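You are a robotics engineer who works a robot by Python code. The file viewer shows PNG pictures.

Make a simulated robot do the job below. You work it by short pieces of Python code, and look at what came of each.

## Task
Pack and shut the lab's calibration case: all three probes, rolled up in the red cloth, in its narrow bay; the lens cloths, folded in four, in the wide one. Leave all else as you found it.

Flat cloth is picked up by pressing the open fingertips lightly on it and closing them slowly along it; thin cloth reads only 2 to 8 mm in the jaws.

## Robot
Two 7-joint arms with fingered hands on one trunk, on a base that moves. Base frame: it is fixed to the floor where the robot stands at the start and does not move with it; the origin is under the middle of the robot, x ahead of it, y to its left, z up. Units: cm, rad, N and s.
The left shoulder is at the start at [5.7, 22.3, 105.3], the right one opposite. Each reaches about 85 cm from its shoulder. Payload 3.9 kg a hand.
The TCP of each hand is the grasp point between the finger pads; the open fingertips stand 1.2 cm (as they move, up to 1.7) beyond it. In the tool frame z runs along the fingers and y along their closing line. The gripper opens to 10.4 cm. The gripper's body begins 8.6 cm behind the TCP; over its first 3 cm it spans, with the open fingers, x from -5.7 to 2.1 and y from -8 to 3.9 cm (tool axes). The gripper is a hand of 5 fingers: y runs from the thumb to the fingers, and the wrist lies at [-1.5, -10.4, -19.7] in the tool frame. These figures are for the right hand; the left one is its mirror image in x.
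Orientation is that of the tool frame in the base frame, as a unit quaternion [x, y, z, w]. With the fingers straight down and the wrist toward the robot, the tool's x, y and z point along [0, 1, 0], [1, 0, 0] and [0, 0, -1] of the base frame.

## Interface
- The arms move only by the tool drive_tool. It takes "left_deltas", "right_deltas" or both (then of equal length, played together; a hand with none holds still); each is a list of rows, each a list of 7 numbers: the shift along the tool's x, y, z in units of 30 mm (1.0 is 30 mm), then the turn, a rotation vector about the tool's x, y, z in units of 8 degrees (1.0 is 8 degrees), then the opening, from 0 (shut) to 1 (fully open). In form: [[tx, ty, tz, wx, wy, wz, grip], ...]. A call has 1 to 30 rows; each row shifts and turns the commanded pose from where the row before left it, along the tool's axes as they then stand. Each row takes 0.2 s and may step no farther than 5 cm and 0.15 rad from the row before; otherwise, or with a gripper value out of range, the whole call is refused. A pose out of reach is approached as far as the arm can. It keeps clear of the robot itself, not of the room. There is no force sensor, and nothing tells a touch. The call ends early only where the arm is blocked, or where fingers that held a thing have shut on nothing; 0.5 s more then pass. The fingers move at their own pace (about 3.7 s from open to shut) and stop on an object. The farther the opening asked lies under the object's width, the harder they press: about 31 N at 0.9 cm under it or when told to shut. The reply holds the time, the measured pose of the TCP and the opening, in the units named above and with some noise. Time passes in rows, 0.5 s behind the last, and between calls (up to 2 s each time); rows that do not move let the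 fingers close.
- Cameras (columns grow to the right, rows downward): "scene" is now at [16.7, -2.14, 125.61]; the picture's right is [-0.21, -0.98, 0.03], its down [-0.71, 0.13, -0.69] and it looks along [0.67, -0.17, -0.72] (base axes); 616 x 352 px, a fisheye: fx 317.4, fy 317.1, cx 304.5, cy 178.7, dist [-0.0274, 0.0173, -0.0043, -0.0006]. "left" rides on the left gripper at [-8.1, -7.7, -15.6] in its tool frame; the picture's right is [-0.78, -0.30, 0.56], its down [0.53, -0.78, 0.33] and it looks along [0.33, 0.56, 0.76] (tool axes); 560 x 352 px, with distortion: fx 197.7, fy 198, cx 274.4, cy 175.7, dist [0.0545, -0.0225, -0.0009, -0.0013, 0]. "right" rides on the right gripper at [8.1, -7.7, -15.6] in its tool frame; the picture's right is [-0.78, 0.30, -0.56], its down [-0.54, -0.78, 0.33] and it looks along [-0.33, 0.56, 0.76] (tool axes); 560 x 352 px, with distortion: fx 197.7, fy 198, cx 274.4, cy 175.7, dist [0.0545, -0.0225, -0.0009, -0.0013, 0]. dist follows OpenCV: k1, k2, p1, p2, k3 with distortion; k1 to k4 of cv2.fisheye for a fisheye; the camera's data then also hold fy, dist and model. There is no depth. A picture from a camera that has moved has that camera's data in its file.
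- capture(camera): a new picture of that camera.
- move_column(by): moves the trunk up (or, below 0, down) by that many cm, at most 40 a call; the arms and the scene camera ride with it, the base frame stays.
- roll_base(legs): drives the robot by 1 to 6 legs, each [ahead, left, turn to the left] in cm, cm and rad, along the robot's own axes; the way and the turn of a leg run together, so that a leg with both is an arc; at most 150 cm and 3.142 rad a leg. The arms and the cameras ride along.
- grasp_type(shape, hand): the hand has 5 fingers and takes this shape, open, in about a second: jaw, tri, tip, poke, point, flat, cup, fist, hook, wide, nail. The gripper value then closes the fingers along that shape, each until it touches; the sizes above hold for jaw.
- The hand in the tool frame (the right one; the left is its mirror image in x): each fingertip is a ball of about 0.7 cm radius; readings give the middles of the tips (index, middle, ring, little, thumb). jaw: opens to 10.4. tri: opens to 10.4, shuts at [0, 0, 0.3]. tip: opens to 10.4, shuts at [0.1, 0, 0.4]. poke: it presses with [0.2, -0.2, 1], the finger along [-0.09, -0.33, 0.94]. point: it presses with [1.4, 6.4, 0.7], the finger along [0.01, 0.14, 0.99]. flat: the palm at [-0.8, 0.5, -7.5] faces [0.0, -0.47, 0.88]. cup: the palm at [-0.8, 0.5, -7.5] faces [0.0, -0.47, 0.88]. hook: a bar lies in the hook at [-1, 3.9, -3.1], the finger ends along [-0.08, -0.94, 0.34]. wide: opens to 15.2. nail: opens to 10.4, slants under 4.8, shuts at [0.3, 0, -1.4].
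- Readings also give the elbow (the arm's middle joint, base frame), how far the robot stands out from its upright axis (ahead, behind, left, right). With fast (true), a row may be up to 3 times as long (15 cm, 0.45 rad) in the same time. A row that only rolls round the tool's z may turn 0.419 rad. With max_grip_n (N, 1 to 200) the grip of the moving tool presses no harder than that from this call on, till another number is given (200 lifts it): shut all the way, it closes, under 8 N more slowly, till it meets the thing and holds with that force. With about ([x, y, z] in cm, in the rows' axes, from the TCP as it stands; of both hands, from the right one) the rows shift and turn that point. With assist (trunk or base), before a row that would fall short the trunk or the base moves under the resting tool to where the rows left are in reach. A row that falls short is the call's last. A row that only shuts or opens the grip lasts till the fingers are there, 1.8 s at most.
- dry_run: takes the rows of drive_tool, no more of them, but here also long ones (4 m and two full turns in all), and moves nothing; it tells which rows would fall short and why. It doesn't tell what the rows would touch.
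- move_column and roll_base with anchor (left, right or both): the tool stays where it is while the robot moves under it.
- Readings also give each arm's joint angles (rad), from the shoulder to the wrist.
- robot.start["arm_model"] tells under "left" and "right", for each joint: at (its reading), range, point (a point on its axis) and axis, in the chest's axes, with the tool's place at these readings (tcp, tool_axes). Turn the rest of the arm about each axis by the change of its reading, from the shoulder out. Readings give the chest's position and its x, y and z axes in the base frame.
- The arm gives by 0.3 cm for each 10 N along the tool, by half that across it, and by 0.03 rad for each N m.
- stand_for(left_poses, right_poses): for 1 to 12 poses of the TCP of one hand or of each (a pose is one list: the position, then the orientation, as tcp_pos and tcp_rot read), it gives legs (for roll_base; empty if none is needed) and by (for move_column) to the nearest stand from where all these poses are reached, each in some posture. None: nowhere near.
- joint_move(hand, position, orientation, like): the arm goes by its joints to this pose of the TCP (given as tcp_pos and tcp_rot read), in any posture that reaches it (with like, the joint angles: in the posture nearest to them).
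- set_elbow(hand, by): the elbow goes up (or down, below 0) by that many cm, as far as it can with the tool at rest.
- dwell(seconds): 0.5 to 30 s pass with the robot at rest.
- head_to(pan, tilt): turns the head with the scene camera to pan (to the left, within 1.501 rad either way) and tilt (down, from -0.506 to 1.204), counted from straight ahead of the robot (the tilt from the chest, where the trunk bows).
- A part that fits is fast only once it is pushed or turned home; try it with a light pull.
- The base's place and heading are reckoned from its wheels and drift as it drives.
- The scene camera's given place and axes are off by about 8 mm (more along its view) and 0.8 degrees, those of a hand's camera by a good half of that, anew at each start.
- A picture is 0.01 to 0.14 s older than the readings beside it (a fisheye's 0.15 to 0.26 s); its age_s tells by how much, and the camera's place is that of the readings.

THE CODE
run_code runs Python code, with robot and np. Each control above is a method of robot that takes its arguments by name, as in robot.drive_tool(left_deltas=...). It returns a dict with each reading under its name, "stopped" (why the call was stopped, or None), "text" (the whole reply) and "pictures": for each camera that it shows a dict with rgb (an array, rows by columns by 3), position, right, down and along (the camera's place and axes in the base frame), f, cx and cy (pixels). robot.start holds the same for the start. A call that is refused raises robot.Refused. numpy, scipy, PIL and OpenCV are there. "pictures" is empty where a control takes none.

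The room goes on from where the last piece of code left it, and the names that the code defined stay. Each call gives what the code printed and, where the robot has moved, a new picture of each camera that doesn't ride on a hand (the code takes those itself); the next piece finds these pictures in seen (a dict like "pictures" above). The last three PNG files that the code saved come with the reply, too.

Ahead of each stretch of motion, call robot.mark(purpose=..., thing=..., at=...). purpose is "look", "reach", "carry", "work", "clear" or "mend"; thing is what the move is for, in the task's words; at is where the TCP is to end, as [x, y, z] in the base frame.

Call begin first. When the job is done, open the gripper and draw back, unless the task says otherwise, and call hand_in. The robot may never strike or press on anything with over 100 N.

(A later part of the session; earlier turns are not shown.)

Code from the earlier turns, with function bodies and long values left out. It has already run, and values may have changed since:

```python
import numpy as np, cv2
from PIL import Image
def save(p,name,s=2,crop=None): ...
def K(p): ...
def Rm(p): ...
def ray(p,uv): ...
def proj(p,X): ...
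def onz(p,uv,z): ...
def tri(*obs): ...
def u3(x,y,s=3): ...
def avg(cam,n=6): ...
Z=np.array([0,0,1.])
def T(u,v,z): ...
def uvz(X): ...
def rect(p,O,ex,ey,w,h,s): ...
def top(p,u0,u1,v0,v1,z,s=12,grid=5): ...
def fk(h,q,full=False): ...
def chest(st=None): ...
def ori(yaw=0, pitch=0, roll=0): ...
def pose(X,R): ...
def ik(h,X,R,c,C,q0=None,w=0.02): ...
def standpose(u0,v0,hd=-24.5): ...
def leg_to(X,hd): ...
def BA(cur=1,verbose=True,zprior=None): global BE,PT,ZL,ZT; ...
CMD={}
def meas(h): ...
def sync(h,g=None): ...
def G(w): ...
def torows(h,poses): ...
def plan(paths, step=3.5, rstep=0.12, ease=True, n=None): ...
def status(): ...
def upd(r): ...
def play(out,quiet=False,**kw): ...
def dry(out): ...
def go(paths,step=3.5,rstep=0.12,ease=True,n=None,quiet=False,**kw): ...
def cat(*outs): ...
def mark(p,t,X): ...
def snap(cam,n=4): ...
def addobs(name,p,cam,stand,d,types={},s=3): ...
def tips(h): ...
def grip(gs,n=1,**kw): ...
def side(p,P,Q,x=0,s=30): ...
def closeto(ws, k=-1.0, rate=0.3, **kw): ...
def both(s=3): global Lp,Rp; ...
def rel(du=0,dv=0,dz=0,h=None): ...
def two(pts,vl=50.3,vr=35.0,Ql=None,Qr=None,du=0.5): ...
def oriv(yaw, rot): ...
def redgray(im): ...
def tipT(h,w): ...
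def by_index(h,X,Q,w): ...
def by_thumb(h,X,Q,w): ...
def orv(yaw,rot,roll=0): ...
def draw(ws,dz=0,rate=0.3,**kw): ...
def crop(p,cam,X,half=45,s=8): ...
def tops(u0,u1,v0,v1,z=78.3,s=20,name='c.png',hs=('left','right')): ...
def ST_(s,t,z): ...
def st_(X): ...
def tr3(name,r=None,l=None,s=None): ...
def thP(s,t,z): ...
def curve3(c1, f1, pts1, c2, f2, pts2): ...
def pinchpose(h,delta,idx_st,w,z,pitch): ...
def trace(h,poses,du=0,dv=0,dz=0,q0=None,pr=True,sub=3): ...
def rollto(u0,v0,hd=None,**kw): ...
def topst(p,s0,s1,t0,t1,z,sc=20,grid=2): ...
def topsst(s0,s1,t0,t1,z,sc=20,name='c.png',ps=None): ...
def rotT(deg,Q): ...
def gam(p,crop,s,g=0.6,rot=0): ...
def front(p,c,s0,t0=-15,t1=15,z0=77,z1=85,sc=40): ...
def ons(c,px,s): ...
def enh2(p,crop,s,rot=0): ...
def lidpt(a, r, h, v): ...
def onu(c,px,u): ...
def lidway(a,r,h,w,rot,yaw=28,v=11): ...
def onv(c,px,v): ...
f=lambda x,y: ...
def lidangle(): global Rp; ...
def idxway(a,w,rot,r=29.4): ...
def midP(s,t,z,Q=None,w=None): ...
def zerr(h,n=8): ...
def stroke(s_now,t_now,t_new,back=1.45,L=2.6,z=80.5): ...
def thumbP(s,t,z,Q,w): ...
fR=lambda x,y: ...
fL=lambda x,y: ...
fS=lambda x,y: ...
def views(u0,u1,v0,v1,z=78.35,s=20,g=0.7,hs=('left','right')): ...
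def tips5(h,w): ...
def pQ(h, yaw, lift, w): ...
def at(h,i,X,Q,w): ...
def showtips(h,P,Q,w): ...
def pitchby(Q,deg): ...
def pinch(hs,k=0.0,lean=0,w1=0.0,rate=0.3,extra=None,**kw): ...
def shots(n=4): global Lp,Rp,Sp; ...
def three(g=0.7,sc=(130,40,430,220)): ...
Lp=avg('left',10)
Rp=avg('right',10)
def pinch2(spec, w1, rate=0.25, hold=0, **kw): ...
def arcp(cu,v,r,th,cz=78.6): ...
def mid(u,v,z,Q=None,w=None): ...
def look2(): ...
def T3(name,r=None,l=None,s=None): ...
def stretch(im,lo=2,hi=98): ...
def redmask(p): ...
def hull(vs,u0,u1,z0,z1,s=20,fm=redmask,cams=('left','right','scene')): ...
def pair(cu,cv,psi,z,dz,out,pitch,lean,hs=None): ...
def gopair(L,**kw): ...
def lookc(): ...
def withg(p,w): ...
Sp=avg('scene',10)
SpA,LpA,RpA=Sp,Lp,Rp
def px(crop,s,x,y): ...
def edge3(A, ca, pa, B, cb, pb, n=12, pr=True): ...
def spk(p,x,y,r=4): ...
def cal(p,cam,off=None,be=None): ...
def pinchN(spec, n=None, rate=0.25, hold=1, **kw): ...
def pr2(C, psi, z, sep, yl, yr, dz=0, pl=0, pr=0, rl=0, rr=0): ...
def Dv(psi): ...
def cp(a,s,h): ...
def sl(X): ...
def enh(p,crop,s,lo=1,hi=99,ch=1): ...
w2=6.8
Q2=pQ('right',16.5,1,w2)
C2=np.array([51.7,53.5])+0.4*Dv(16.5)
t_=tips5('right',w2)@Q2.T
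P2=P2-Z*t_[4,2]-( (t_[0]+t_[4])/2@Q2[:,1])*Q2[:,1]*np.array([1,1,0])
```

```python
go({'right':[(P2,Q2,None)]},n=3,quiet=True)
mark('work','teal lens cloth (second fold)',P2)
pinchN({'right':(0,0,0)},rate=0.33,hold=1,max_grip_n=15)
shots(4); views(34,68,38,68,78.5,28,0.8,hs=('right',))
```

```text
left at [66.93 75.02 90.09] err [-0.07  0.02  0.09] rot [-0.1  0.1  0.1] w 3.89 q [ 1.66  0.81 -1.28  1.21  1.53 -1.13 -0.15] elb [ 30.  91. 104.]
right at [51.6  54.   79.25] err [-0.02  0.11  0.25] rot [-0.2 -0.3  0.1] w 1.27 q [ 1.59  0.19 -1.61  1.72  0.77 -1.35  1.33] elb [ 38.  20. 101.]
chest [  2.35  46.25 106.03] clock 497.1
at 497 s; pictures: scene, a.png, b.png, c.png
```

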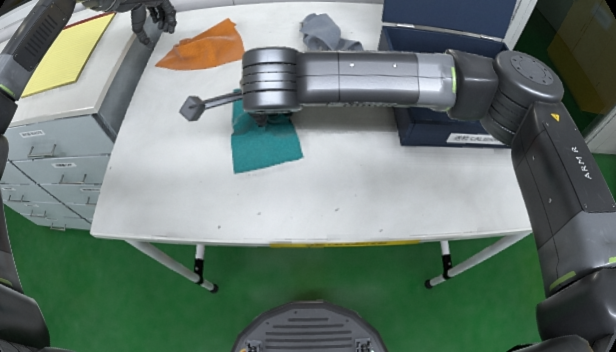

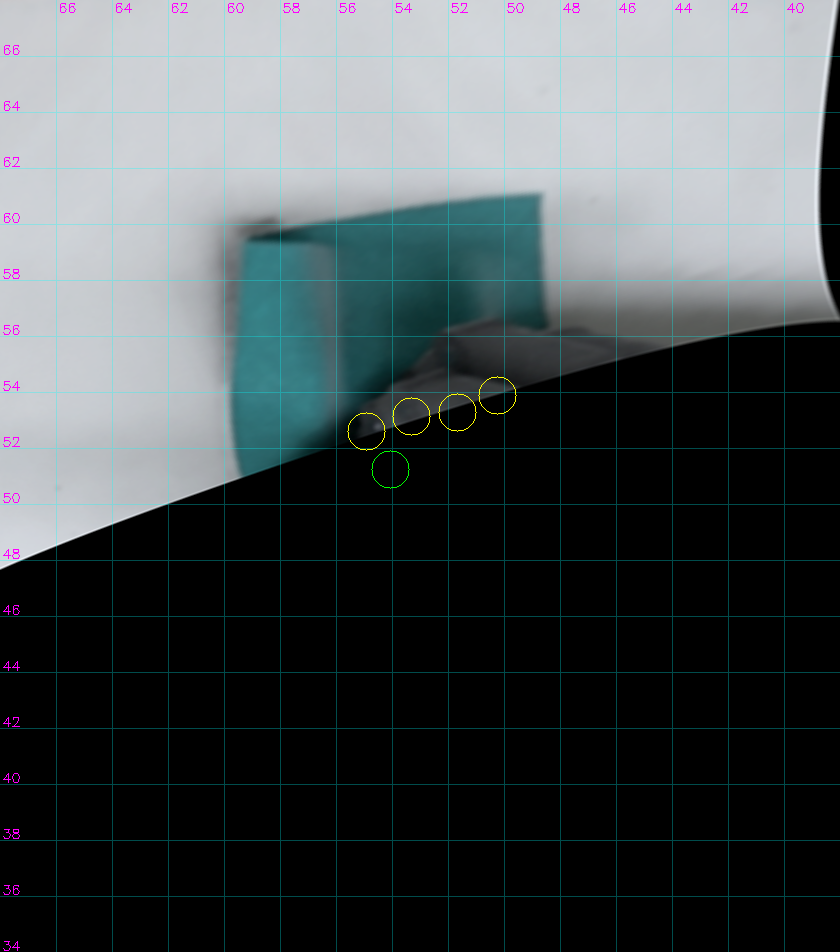

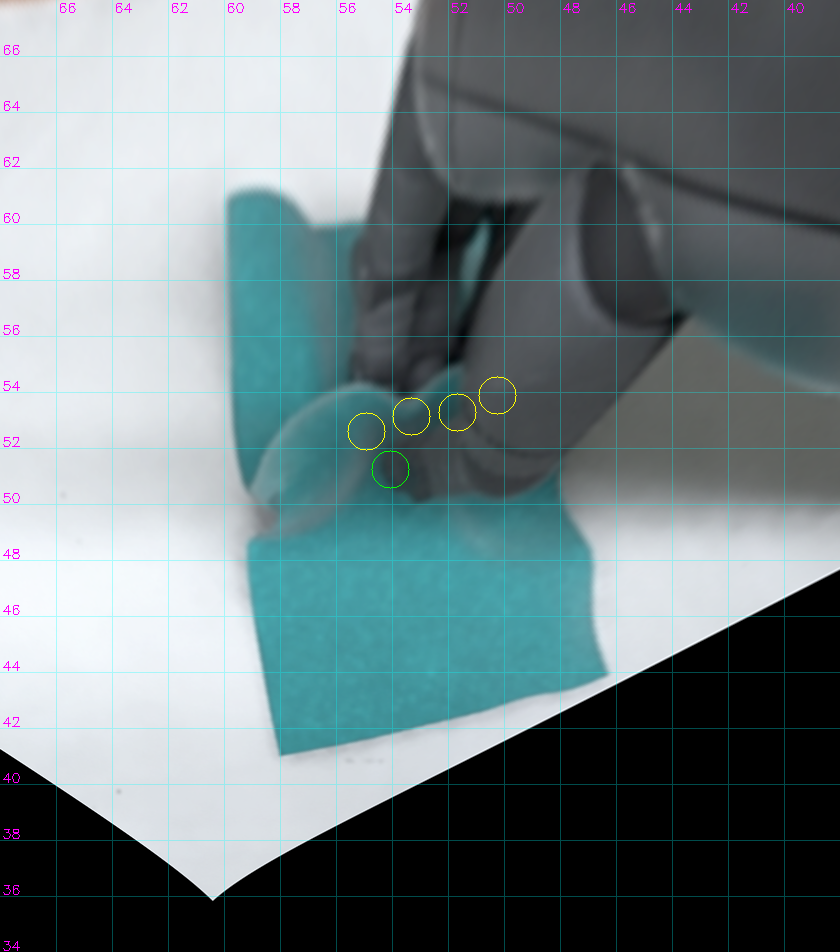

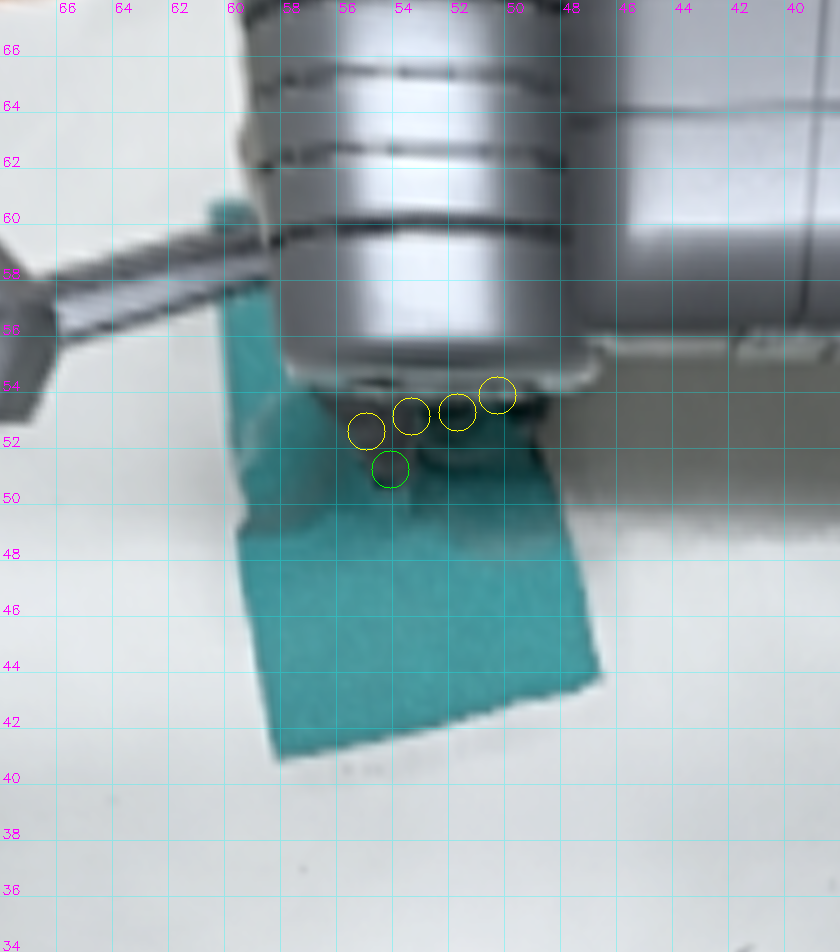

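```python
mark('carry','teal lens cloth',T(54.5,7,80.5))
go({'right':[(rel(0,0,4.5,'right'),None,None)]},step=1.3)
shots(4)
Image.fromarray(gam(Lp,(400,0,560,160),6,0.7)).save('a.png')
Image.fromarray(gam(Rp,(160,110,380,330),5,0.7)).save('b.png')
Image.fromarray(gam(Sp,(215,55,335,195),7,0.8)).save('c.png')
```

```text
left at [66.94 75.02 90.09] err [-0.06  0.02  0.09] rot [-0.2  0.1  0.1] w 3.89 q [ 1.67  0.81 -1.28  1.22  1.53 -1.13 -0.14] elb [ 30.  91. 104.]
right at [51.6  53.99 83.58] err [-0.03  0.09  0.08] rot [-0.3 -0.2  0.1] w 0.88 q [ 1.67  0.19 -1.56  1.74  0.86 -1.4   1.31] elb [ 39.  20. 103.]
chest [  2.47  46.26 105.85] clock 498.7
at 499 s; pictures: scene, a.png, b.png, c.png
```

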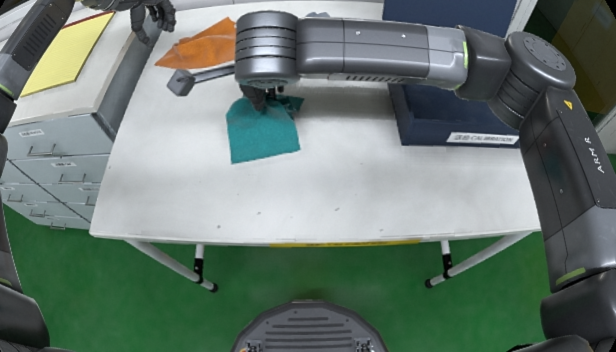

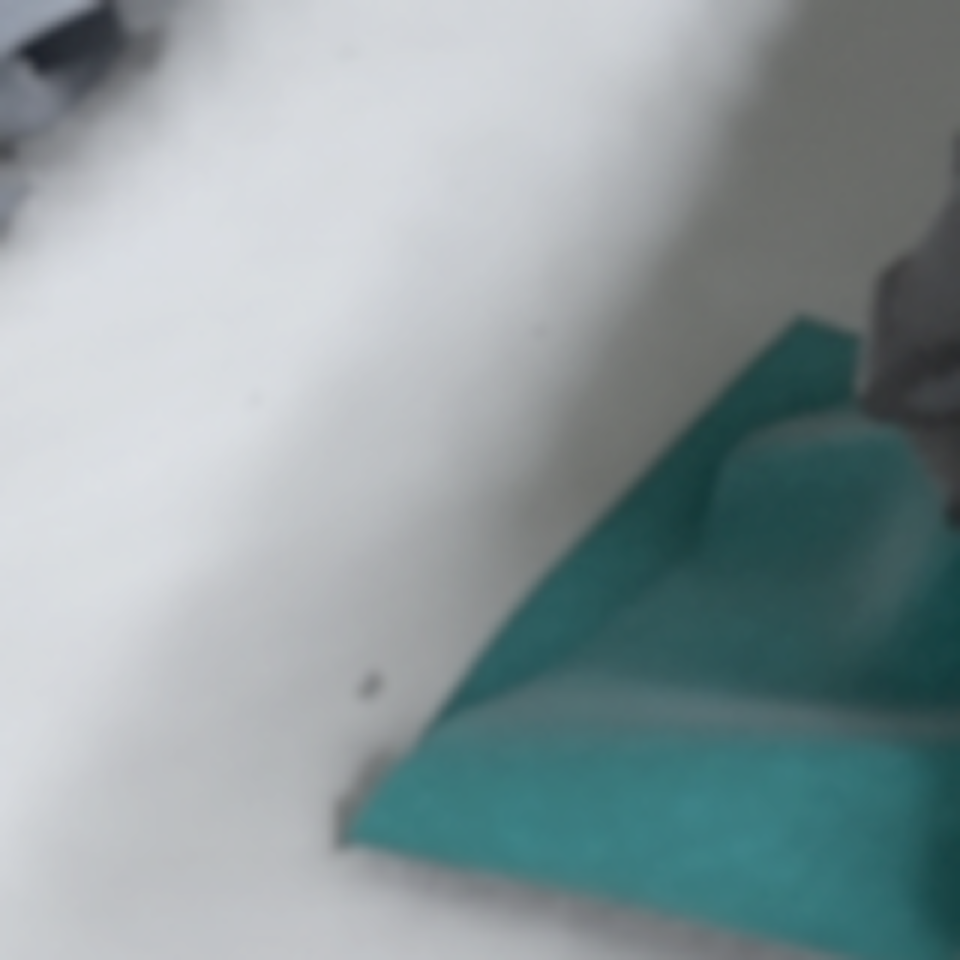

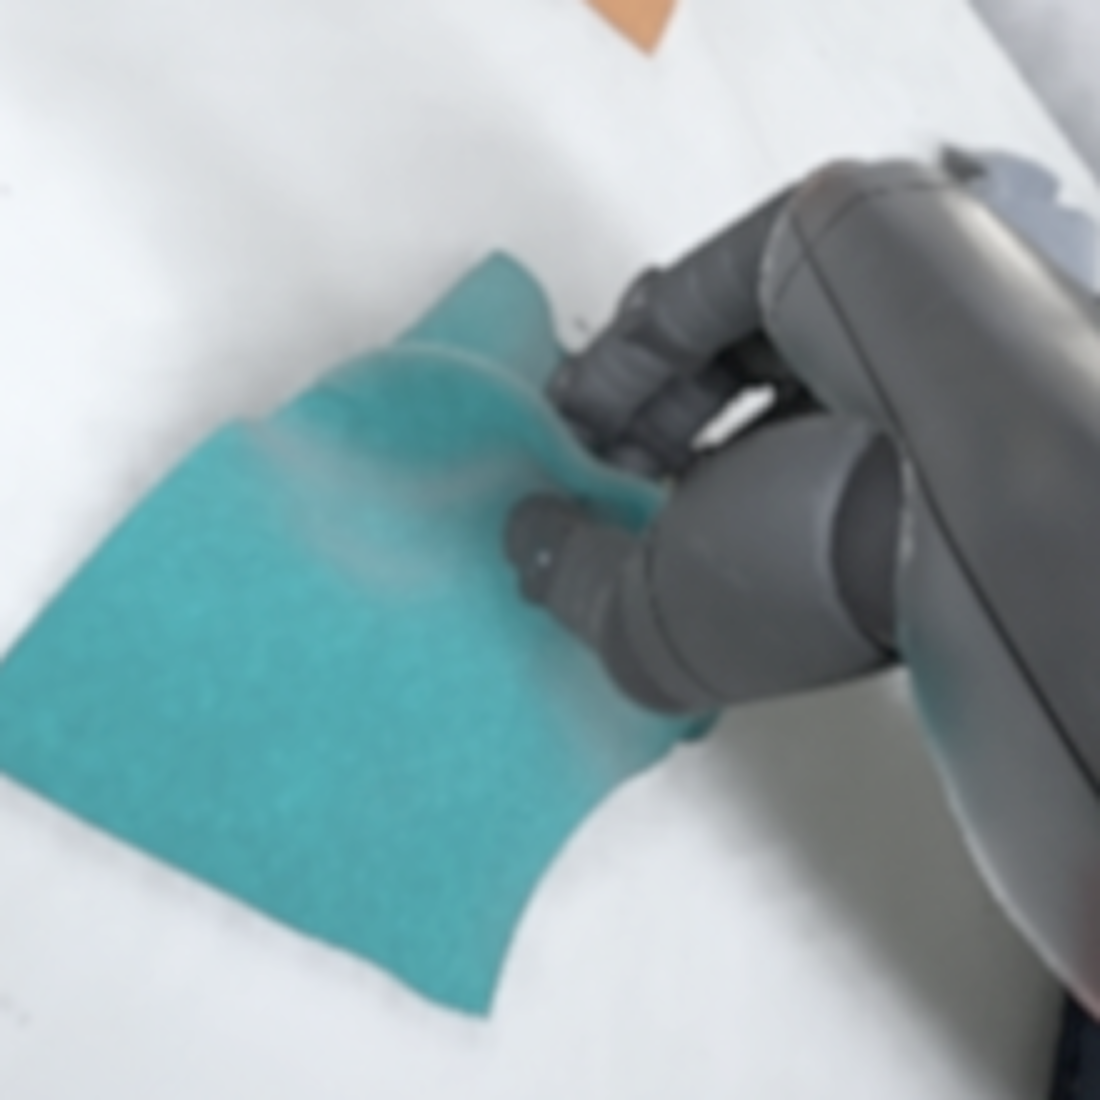

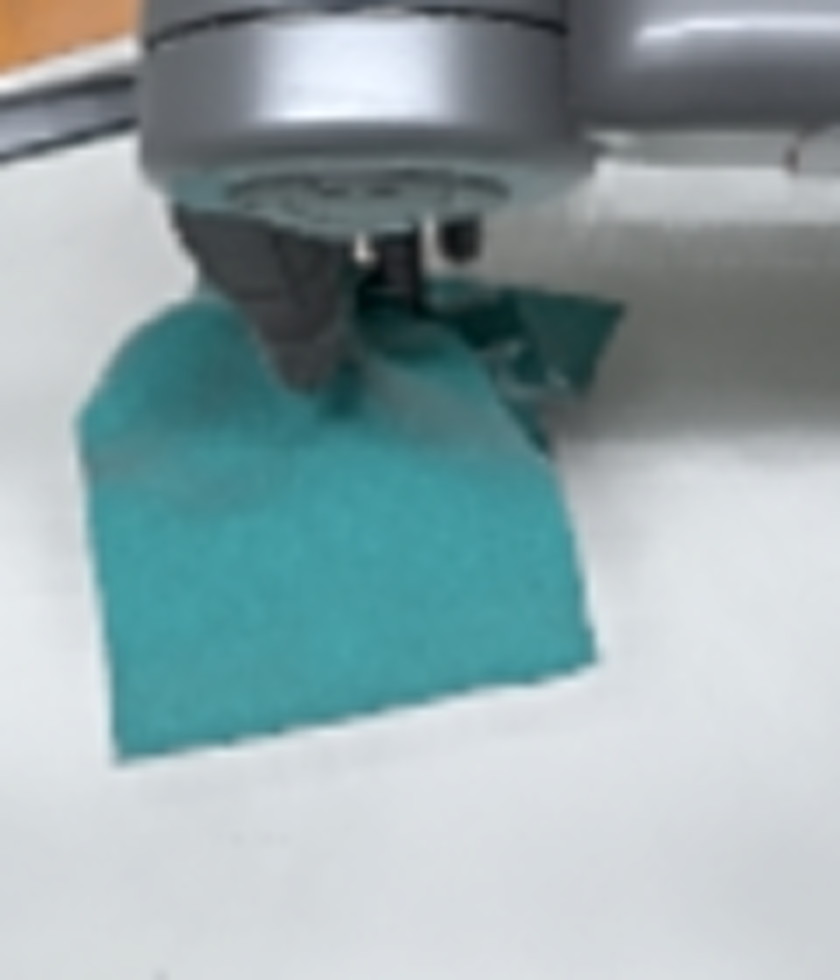

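```python
shots(8); views(38,64,42,66,78.5,36,0.7,hs=('right',))
```

```text
at 499 s; pictures: a.png, b.png, c.png
```

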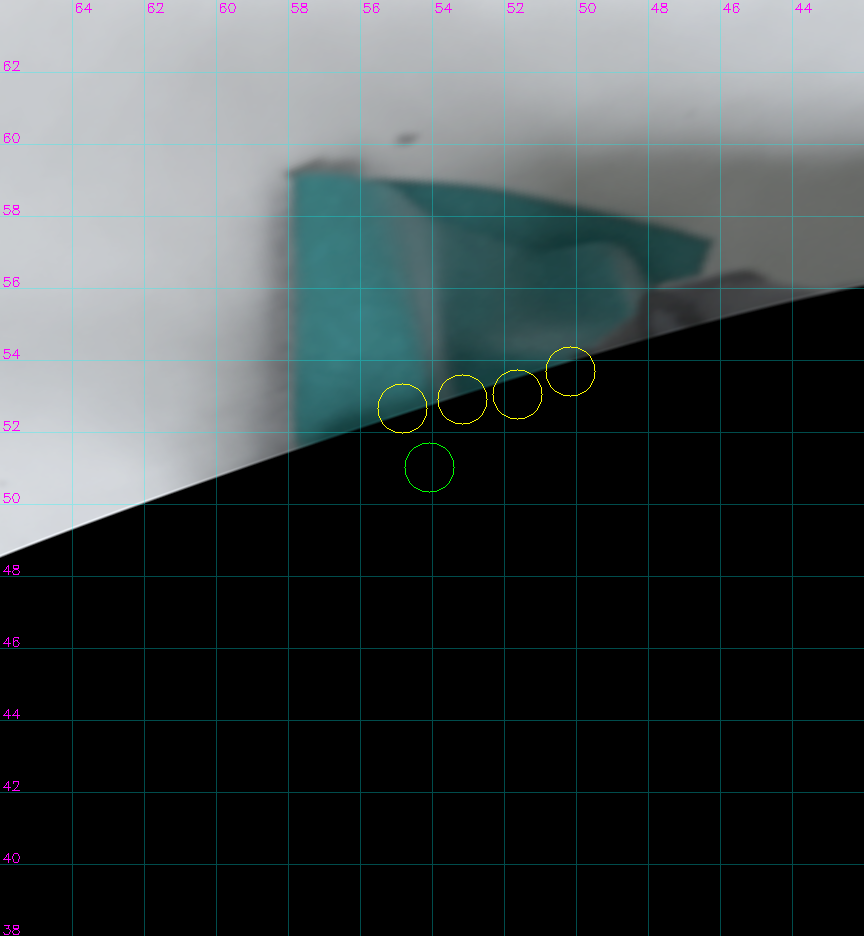

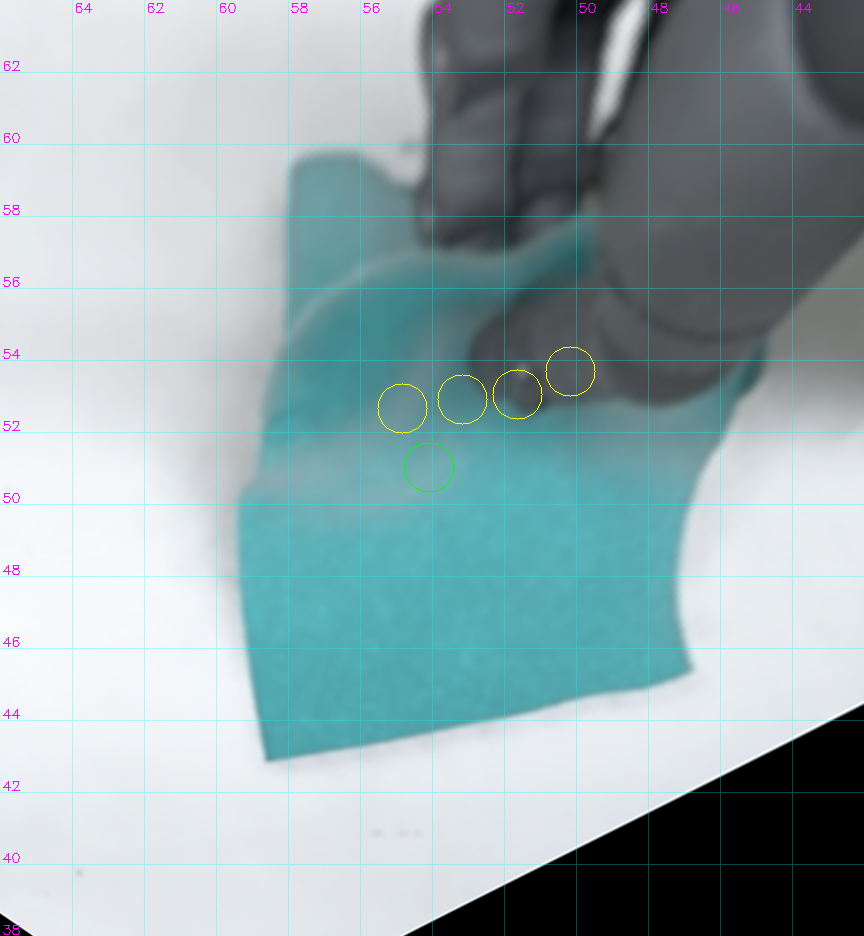

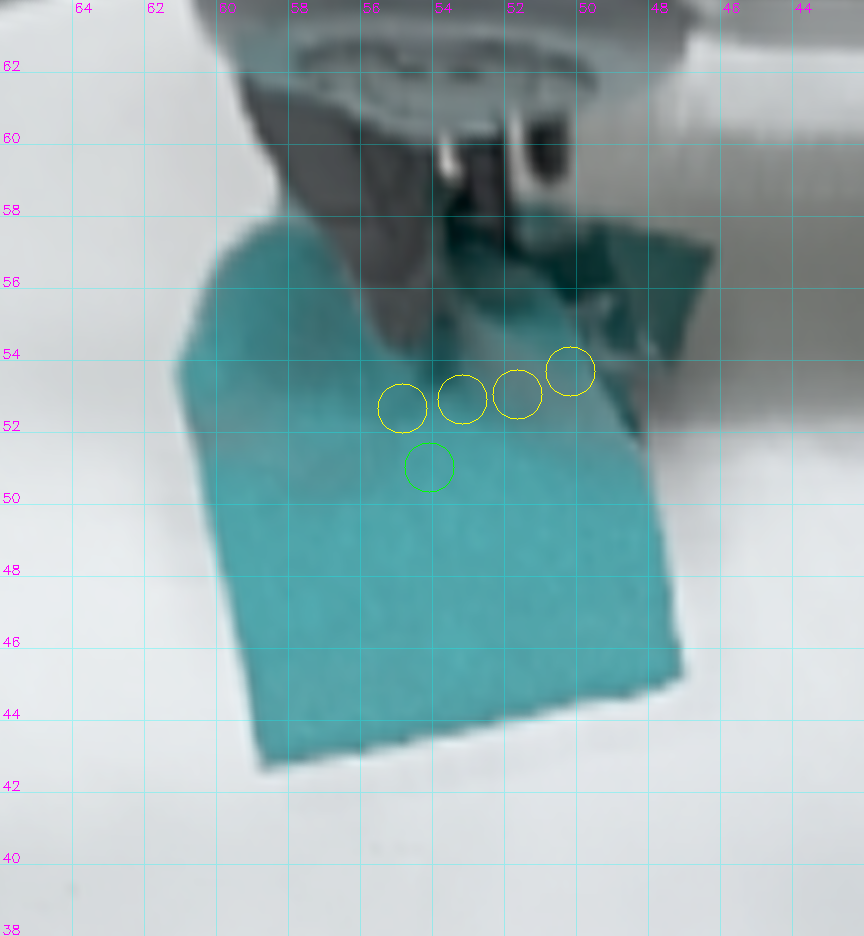

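```python
go({'right':[(T(51.6,53.5,90),ori(22),None),(T(53,43,96),ori(70),None)]},step=2.2,rstep=0.12)
shots(4)
Image.fromarray(gam(Lp,(360,0,560,160),5,0.7)).save('a.png')
Image.fromarray(gam(Rp,(160,130,380,350),5,0.7)).save('b.png')
Image.fromarray(gam(Sp,(255,20,385,160),7,0.8)).save('c.png')
```

```text
left at [66.94 75.01 90.09] err [-0.06  0.01  0.09] rot [-0.1  0.1  0.1] w 3.89 q [ 1.66  0.81 -1.28  1.21  1.53 -1.13 -0.15] elb [ 30.  91. 104.]
right at [52.95 43.08 96.07] err [-0.05  0.08  0.07] rot [-0.   0.1 -0. ] w 0.55 q [ 1.73  0.54 -1.23  1.61  1.67 -1.27 -0.15] elb [ 35.   9. 106.]
chest [  2.43  46.18 105.98] clock 502.6
at 503 s; pictures: scene, a.png, b.png, c.png
```

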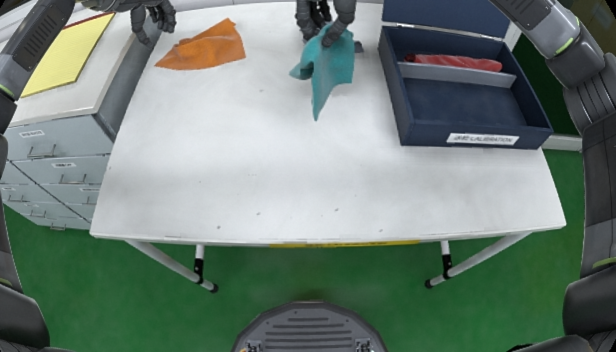

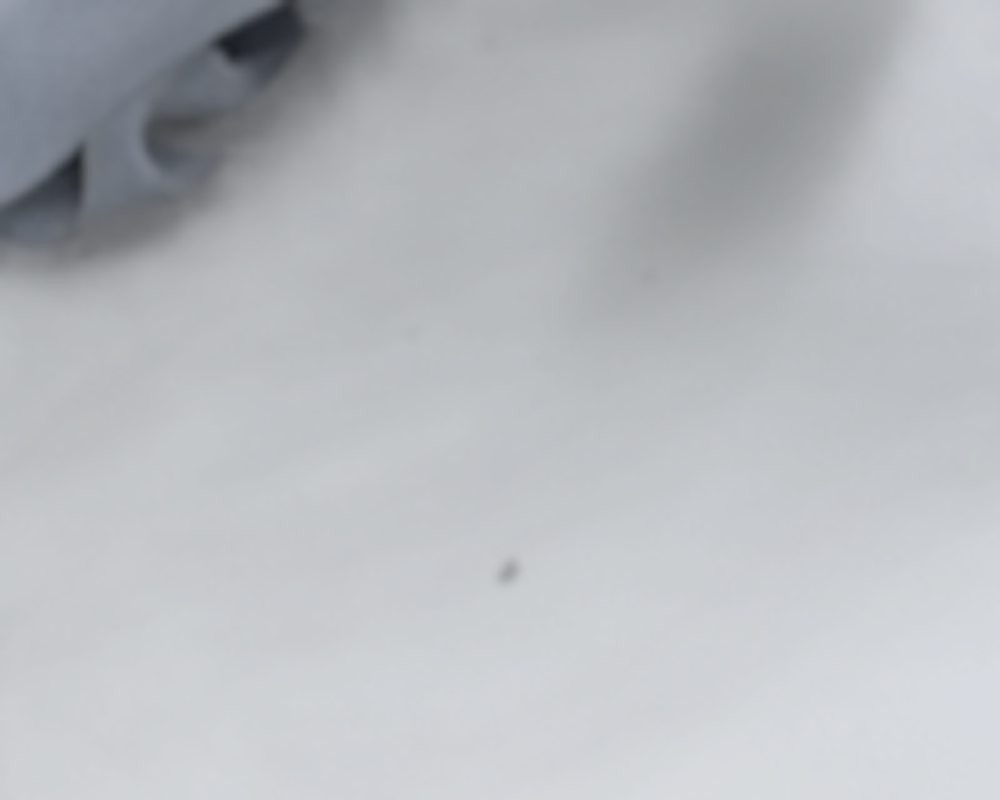

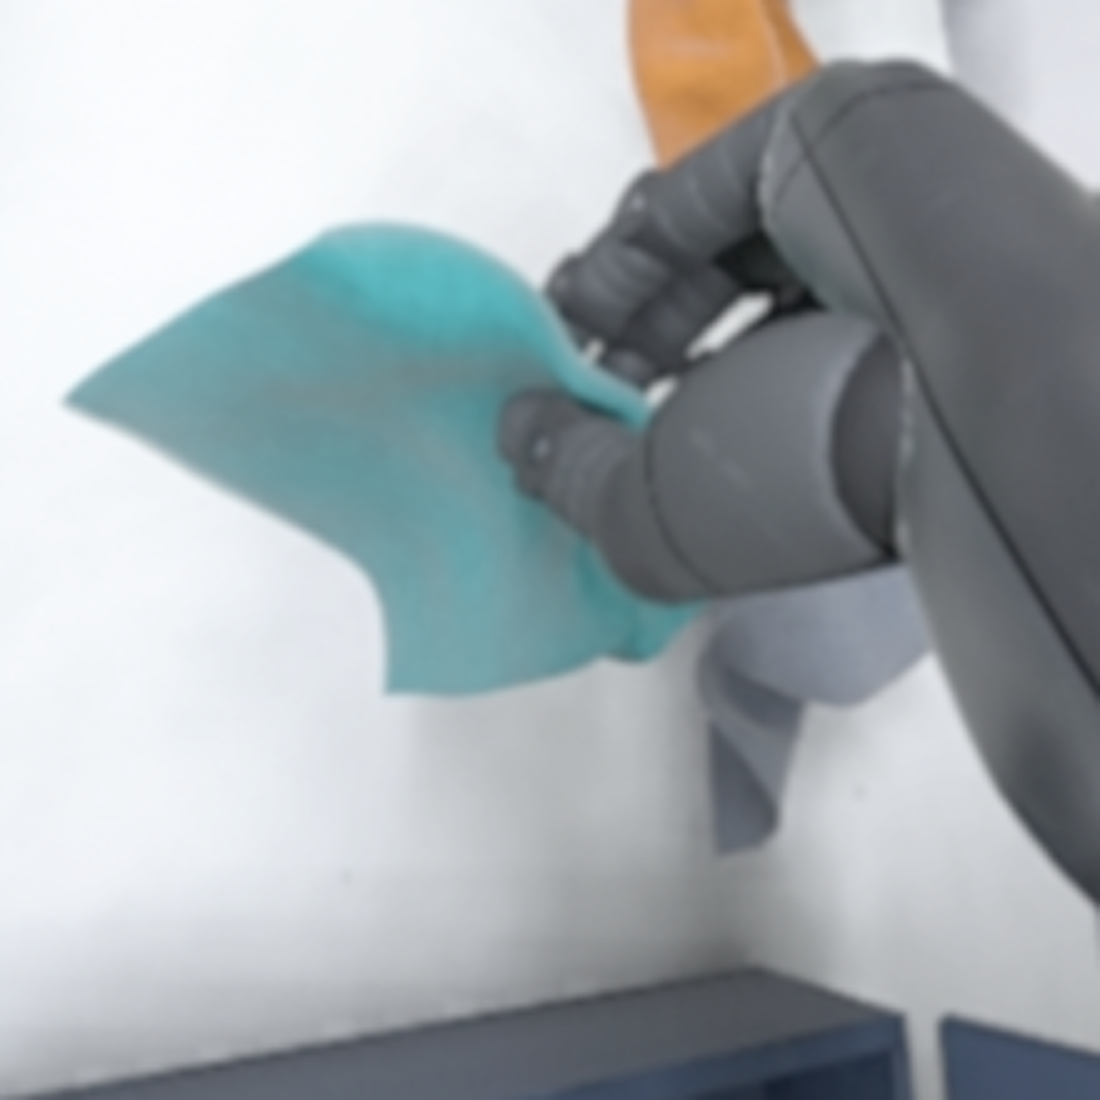

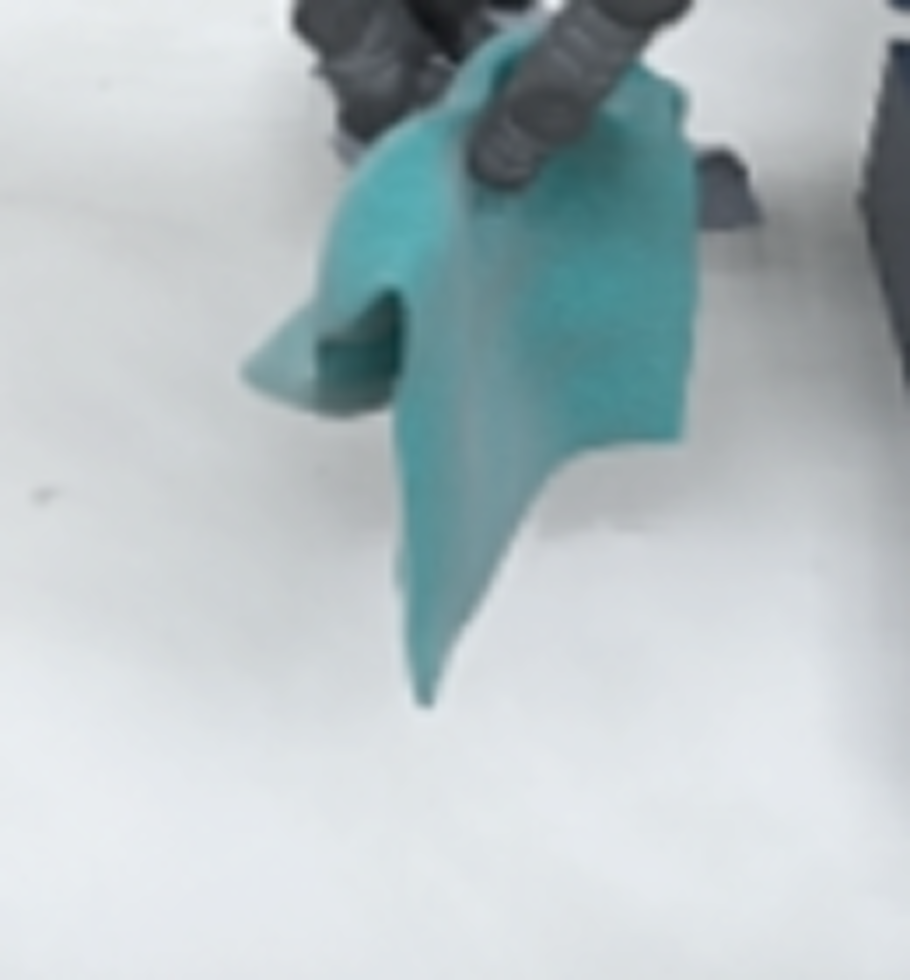

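```python
cR,cS=(160,130),(255,20)
Pt=CMD['right'][0]; Rt=CMD['right'][1]
for n,r,s in(('near crease',(65,403),(425,707)),('near free',(388,692),(682,440)),('ridge crease end',(318,240),(325,330)),('ridge free end',(640,660),(683,100))):
    X=T3(n,px(cR,5,*r),None,px(cS,7,*s)); print('   tool',(Rt.T@(X-Pt)).round(1))
for z in(84,85,86,87,88,89): X=onz(cal(Sp,'scene'),px(cS,7,242,372),z); print(z,uvz(X).round(1),(Rt.T@(X-Pt)).round(1),((proj(cal(Rp,'right'),X)-cR)*5).round(0))
save(Lp,'a.png',2); Image.fromarray(gam(Sp,(275,0,375,130),9,0.6)).save('c.png')
```

```text
near crease [45.66 44.3  85.75] [1.3, 0.9]
   tool [ 7.3 -1.3 10.3]
near free [54.95 37.72 85.08] [0.7, 0.5]
   tool [-3.6 -4.3 10.9]
ridge crease end [48.5  46.29 94.31] [1.7, 1.2]
   tool [5.4 1.6 1.7]
ridge free end [55.9  38.47 94.98] [0.2, 0.1]
   tool [-4.3 -3.3  1. ]
84 [58.8 48.7 84. ] [-3.5  7.3 12. ] [503. 337.]
85 [57.7 48.6 85. ] [-2.5  6.9 11. ] [490. 325.]
86 [56.6 48.6 86. ] [-1.5  6.5 10. ] [476. 313.]
87 [55.5 48.5 87. ] [-0.4  6.   9. ] [460. 299.]
88 [54.4 48.5 88. ] [0.6 5.6 8. ] [443. 284.]
89 [53.3 48.4 89. ] [1.6 5.2 7. ] [424. 267.]
at 503 s; pictures: a.png, c.png
```

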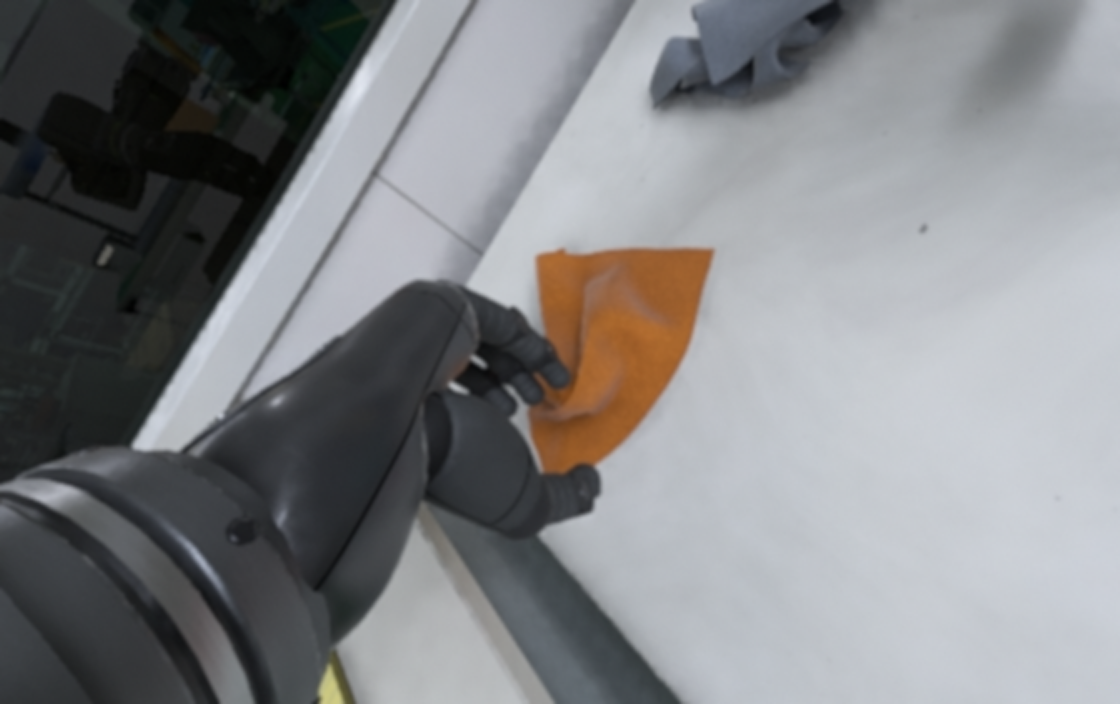

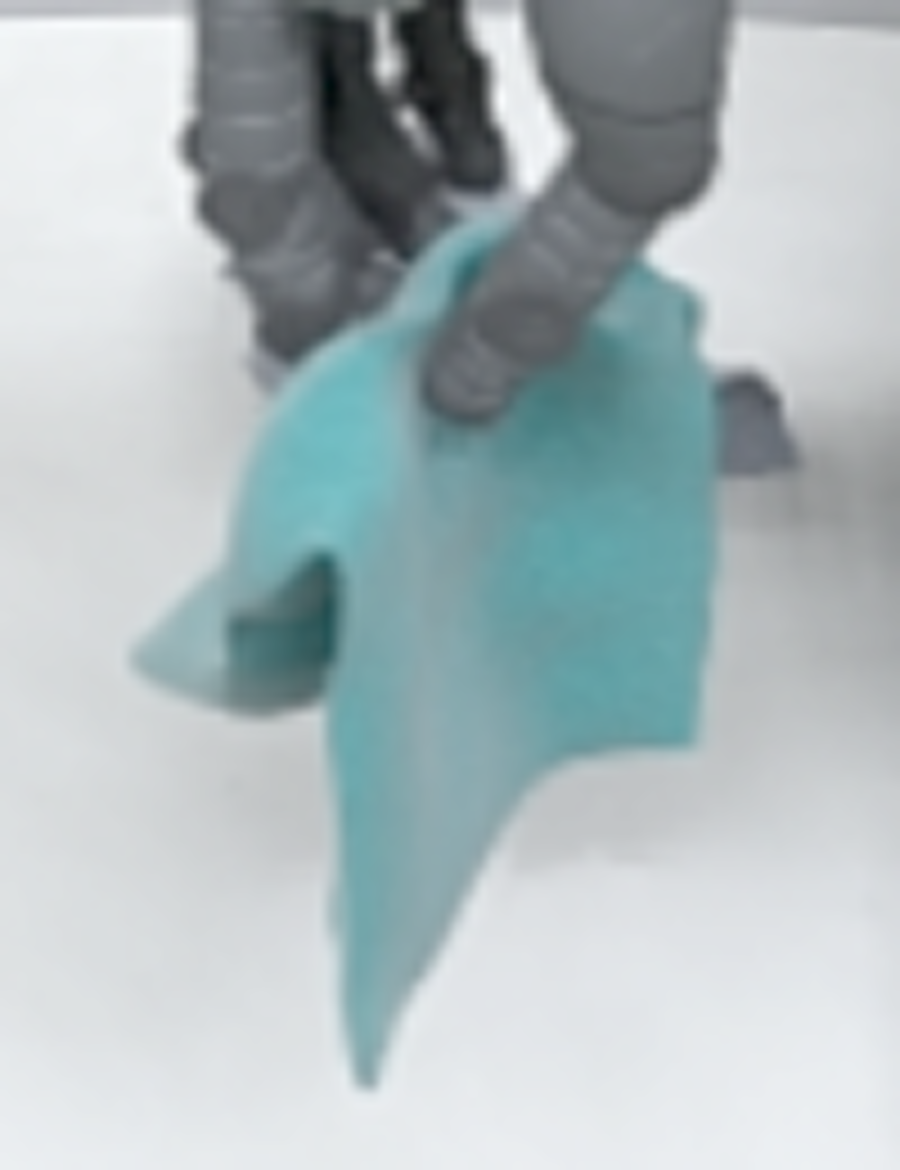

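```python
mark('carry','teal lens cloth',T(55,15.5,80.8))
Wp=[(T(54.3,35,93.5),ori(95,0),None),(T(55,26,91),ori(108,6),None),(T(55,19,87.5),ori(108,15),None),(T(55,15.8,84),ori(108,22),None),(T(55,15,82),ori(108,26),None)]
c_now,C_now=chest()
print(trace('right',[(CMD['right'][0],CMD['right'][1])]+[p[:2] for p in Wp]))
for p,R,_ in Wp[-2:]: print([uvz(p+R@np.array(k)).round(1).tolist() for k in([-1.5,-10.4,-19.7],[8.1,-7.7,-15.6],[0,-8,-8.6],[-5.7,-8,-8.6],[-5.8,3,-3],[-5.7,3.9,-8.6])])
```

```text
right [53. 43. 96.] [ 1.72  0.54 -1.23  1.61  1.67 -1.27 -0.16] err 0.00
   right [54. 35. 94.] [ 1.63  0.6  -1.14  1.38  1.91 -1.5  -0.85] err 0.00
   right [55. 26. 91.] [ 1.56  0.67 -1.08  1.15  2.04 -1.72 -1.31] err 0.00
   right [55. 19. 88.] [ 1.47  0.73 -1.04  0.93  2.12 -1.82 -1.56] err 0.00
   right [55. 16. 84.] [ 1.43  0.68 -1.02  0.67  2.15 -1.93 -1.77] err 0.00
   right [55. 15. 82.] [ 1.43  0.62 -1.03  0.46  2.16 -2.   -1.89] err 0.00
(np.float64(0.0), np.float64(0.01))
[[61.7, 0.1, 98.4], [51.3, 0.9, 95.6], [58.3, 5.7, 89.0], [63.7, 7.4, 89.0], [60.0, 19.2, 87.9], [60.3, 17.9, 93.4]]
[[62.0, -1.6, 95.1], [51.5, -0.6, 92.6], [58.4, 4.6, 86.2], [63.8, 6.3, 86.2], [60.1, 18.1, 86.0], [60.5, 16.5, 91.4]]
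at 503 s; pictures: none, as the robot has not moved
```

```python
rollto(6,43.5)
c_now,C_now=chest()
Wp=[(T(56,34,93.5),ori(95,0),None),(T(55,26,91),ori(108,6),None),(T(55,19,87.5),ori(108,15),None),(T(55,15.8,84),ori(108,22),None),(T(55,15,82),ori(108,26),None)]
r_=trace('right',[(CMD['right'][0],CMD['right'][1])]+[p[:2] for p in Wp]); print(r_)
shots(2)
for n,p,c in(('R',Rp,'right'),): pass
Image.fromarray(top(cal(Sp,'scene'),40,78,-10,34,84.9,20,2)).save('a.png')
Image.fromarray(gam(Rp,(160,130,380,350),4,0.7)).save('b.png'); status()
```

```text
roll None [ 6.06 43.38  0.  ] -0.426
   right [58. 40. 96.] [ 1.72  0.54 -1.23  1.61  1.67 -1.27 -0.15] err 0.00
   right [56. 34. 94.] [ 1.61  0.65 -1.14  1.57  1.91 -1.44 -0.72] err 0.00
   right [55. 26. 91.] [ 1.5   0.79 -1.07  1.49  2.07 -1.6  -1.14] err 0.00
   right [55. 19. 88.] [ 1.36  0.9  -1.01  1.33  2.2  -1.66 -1.4 ] err 0.00
   right [55. 16. 84.] [ 1.27  0.9  -0.99  1.17  2.27 -1.73 -1.58] err 0.00
   right [55. 15. 82.] [ 1.23  0.88 -0.99  1.07  2.3  -1.76 -1.66] err 0.00
(np.float64(0.0), np.float64(0.25))
left at [72.36 72.42 90.16] err [0. 0. 0.] rot [0. 0. 0.] w 3.89 q [ 1.66  0.81 -1.28  1.22  1.53 -1.13 -0.15] elb [ 36.  88. 104.]
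right at [58.39 40.45 96.1 ] err [0. 0. 0.] rot [0. 0. 0.] w 0.43 q [ 1.73  0.54 -1.23  1.62  1.67 -1.27 -0.14] elb [ 41.   6. 106.]
chest [  7.95  43.47 105.98] clock 505.7
at 506 s; pictures: scene, a.png, b.png
```

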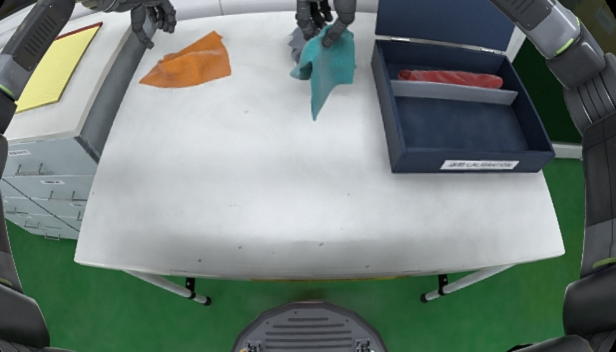

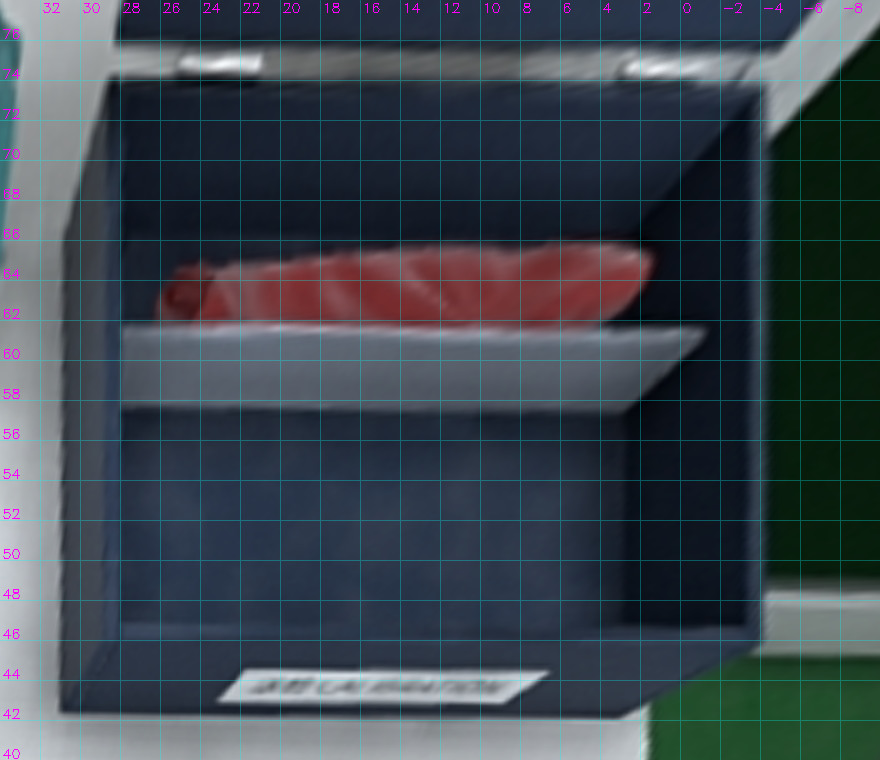

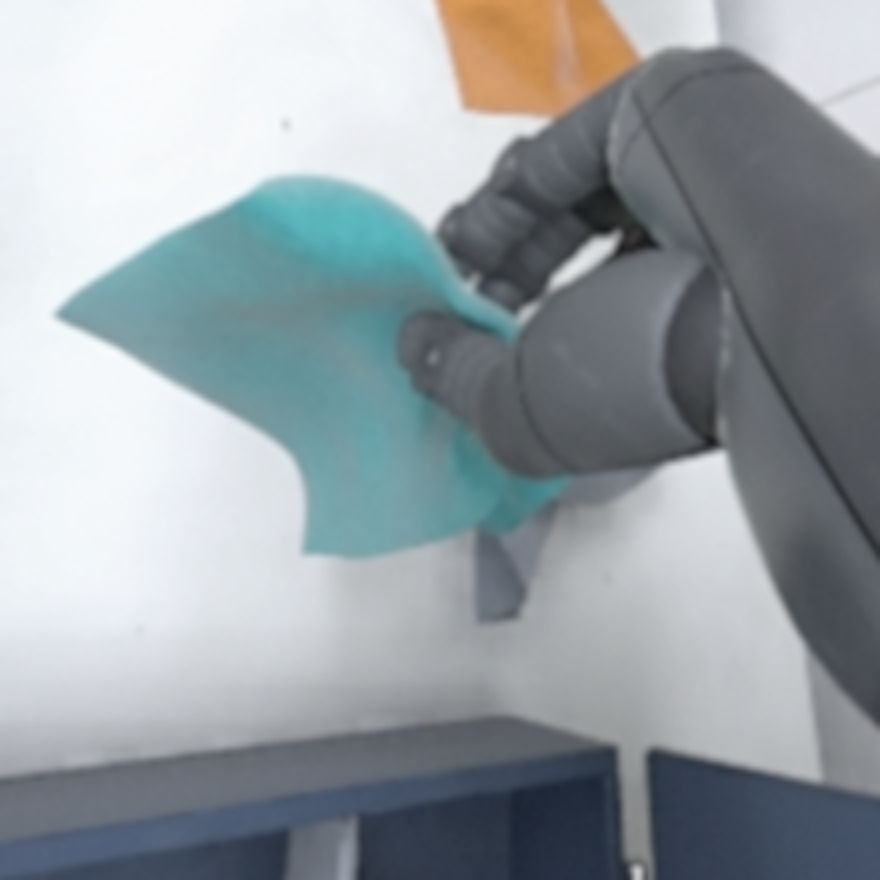

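```python
go({'right':Wp},step=2.0,rstep=0.12)
shots(4)
Image.fromarray(gam(Rp,(160,60,380,300),4.5,0.6)).save('b.png')
Image.fromarray(gam(Sp,(370,70,520,185),7,0.6)).save('c.png')
```

```text
left at [72.42 72.3  90.12] err [ 0.05 -0.12 -0.04] rot [0. 0. 0.] w 3.89 q [ 1.66  0.81 -1.28  1.21  1.53 -1.13 -0.15] elb [ 36.  88. 104.]
right at [55.03 14.85 81.91] err [ 0.03 -0.15 -0.09] rot [-0.2 -0.2 -0.1] w 0.42 q [ 1.23  0.89 -0.98  1.09  2.3  -1.75 -1.66] elb [31. -3. 96.]
chest [  7.97  43.35 105.94] clock 510.8
at 511 s; pictures: scene, b.png, c.png
```

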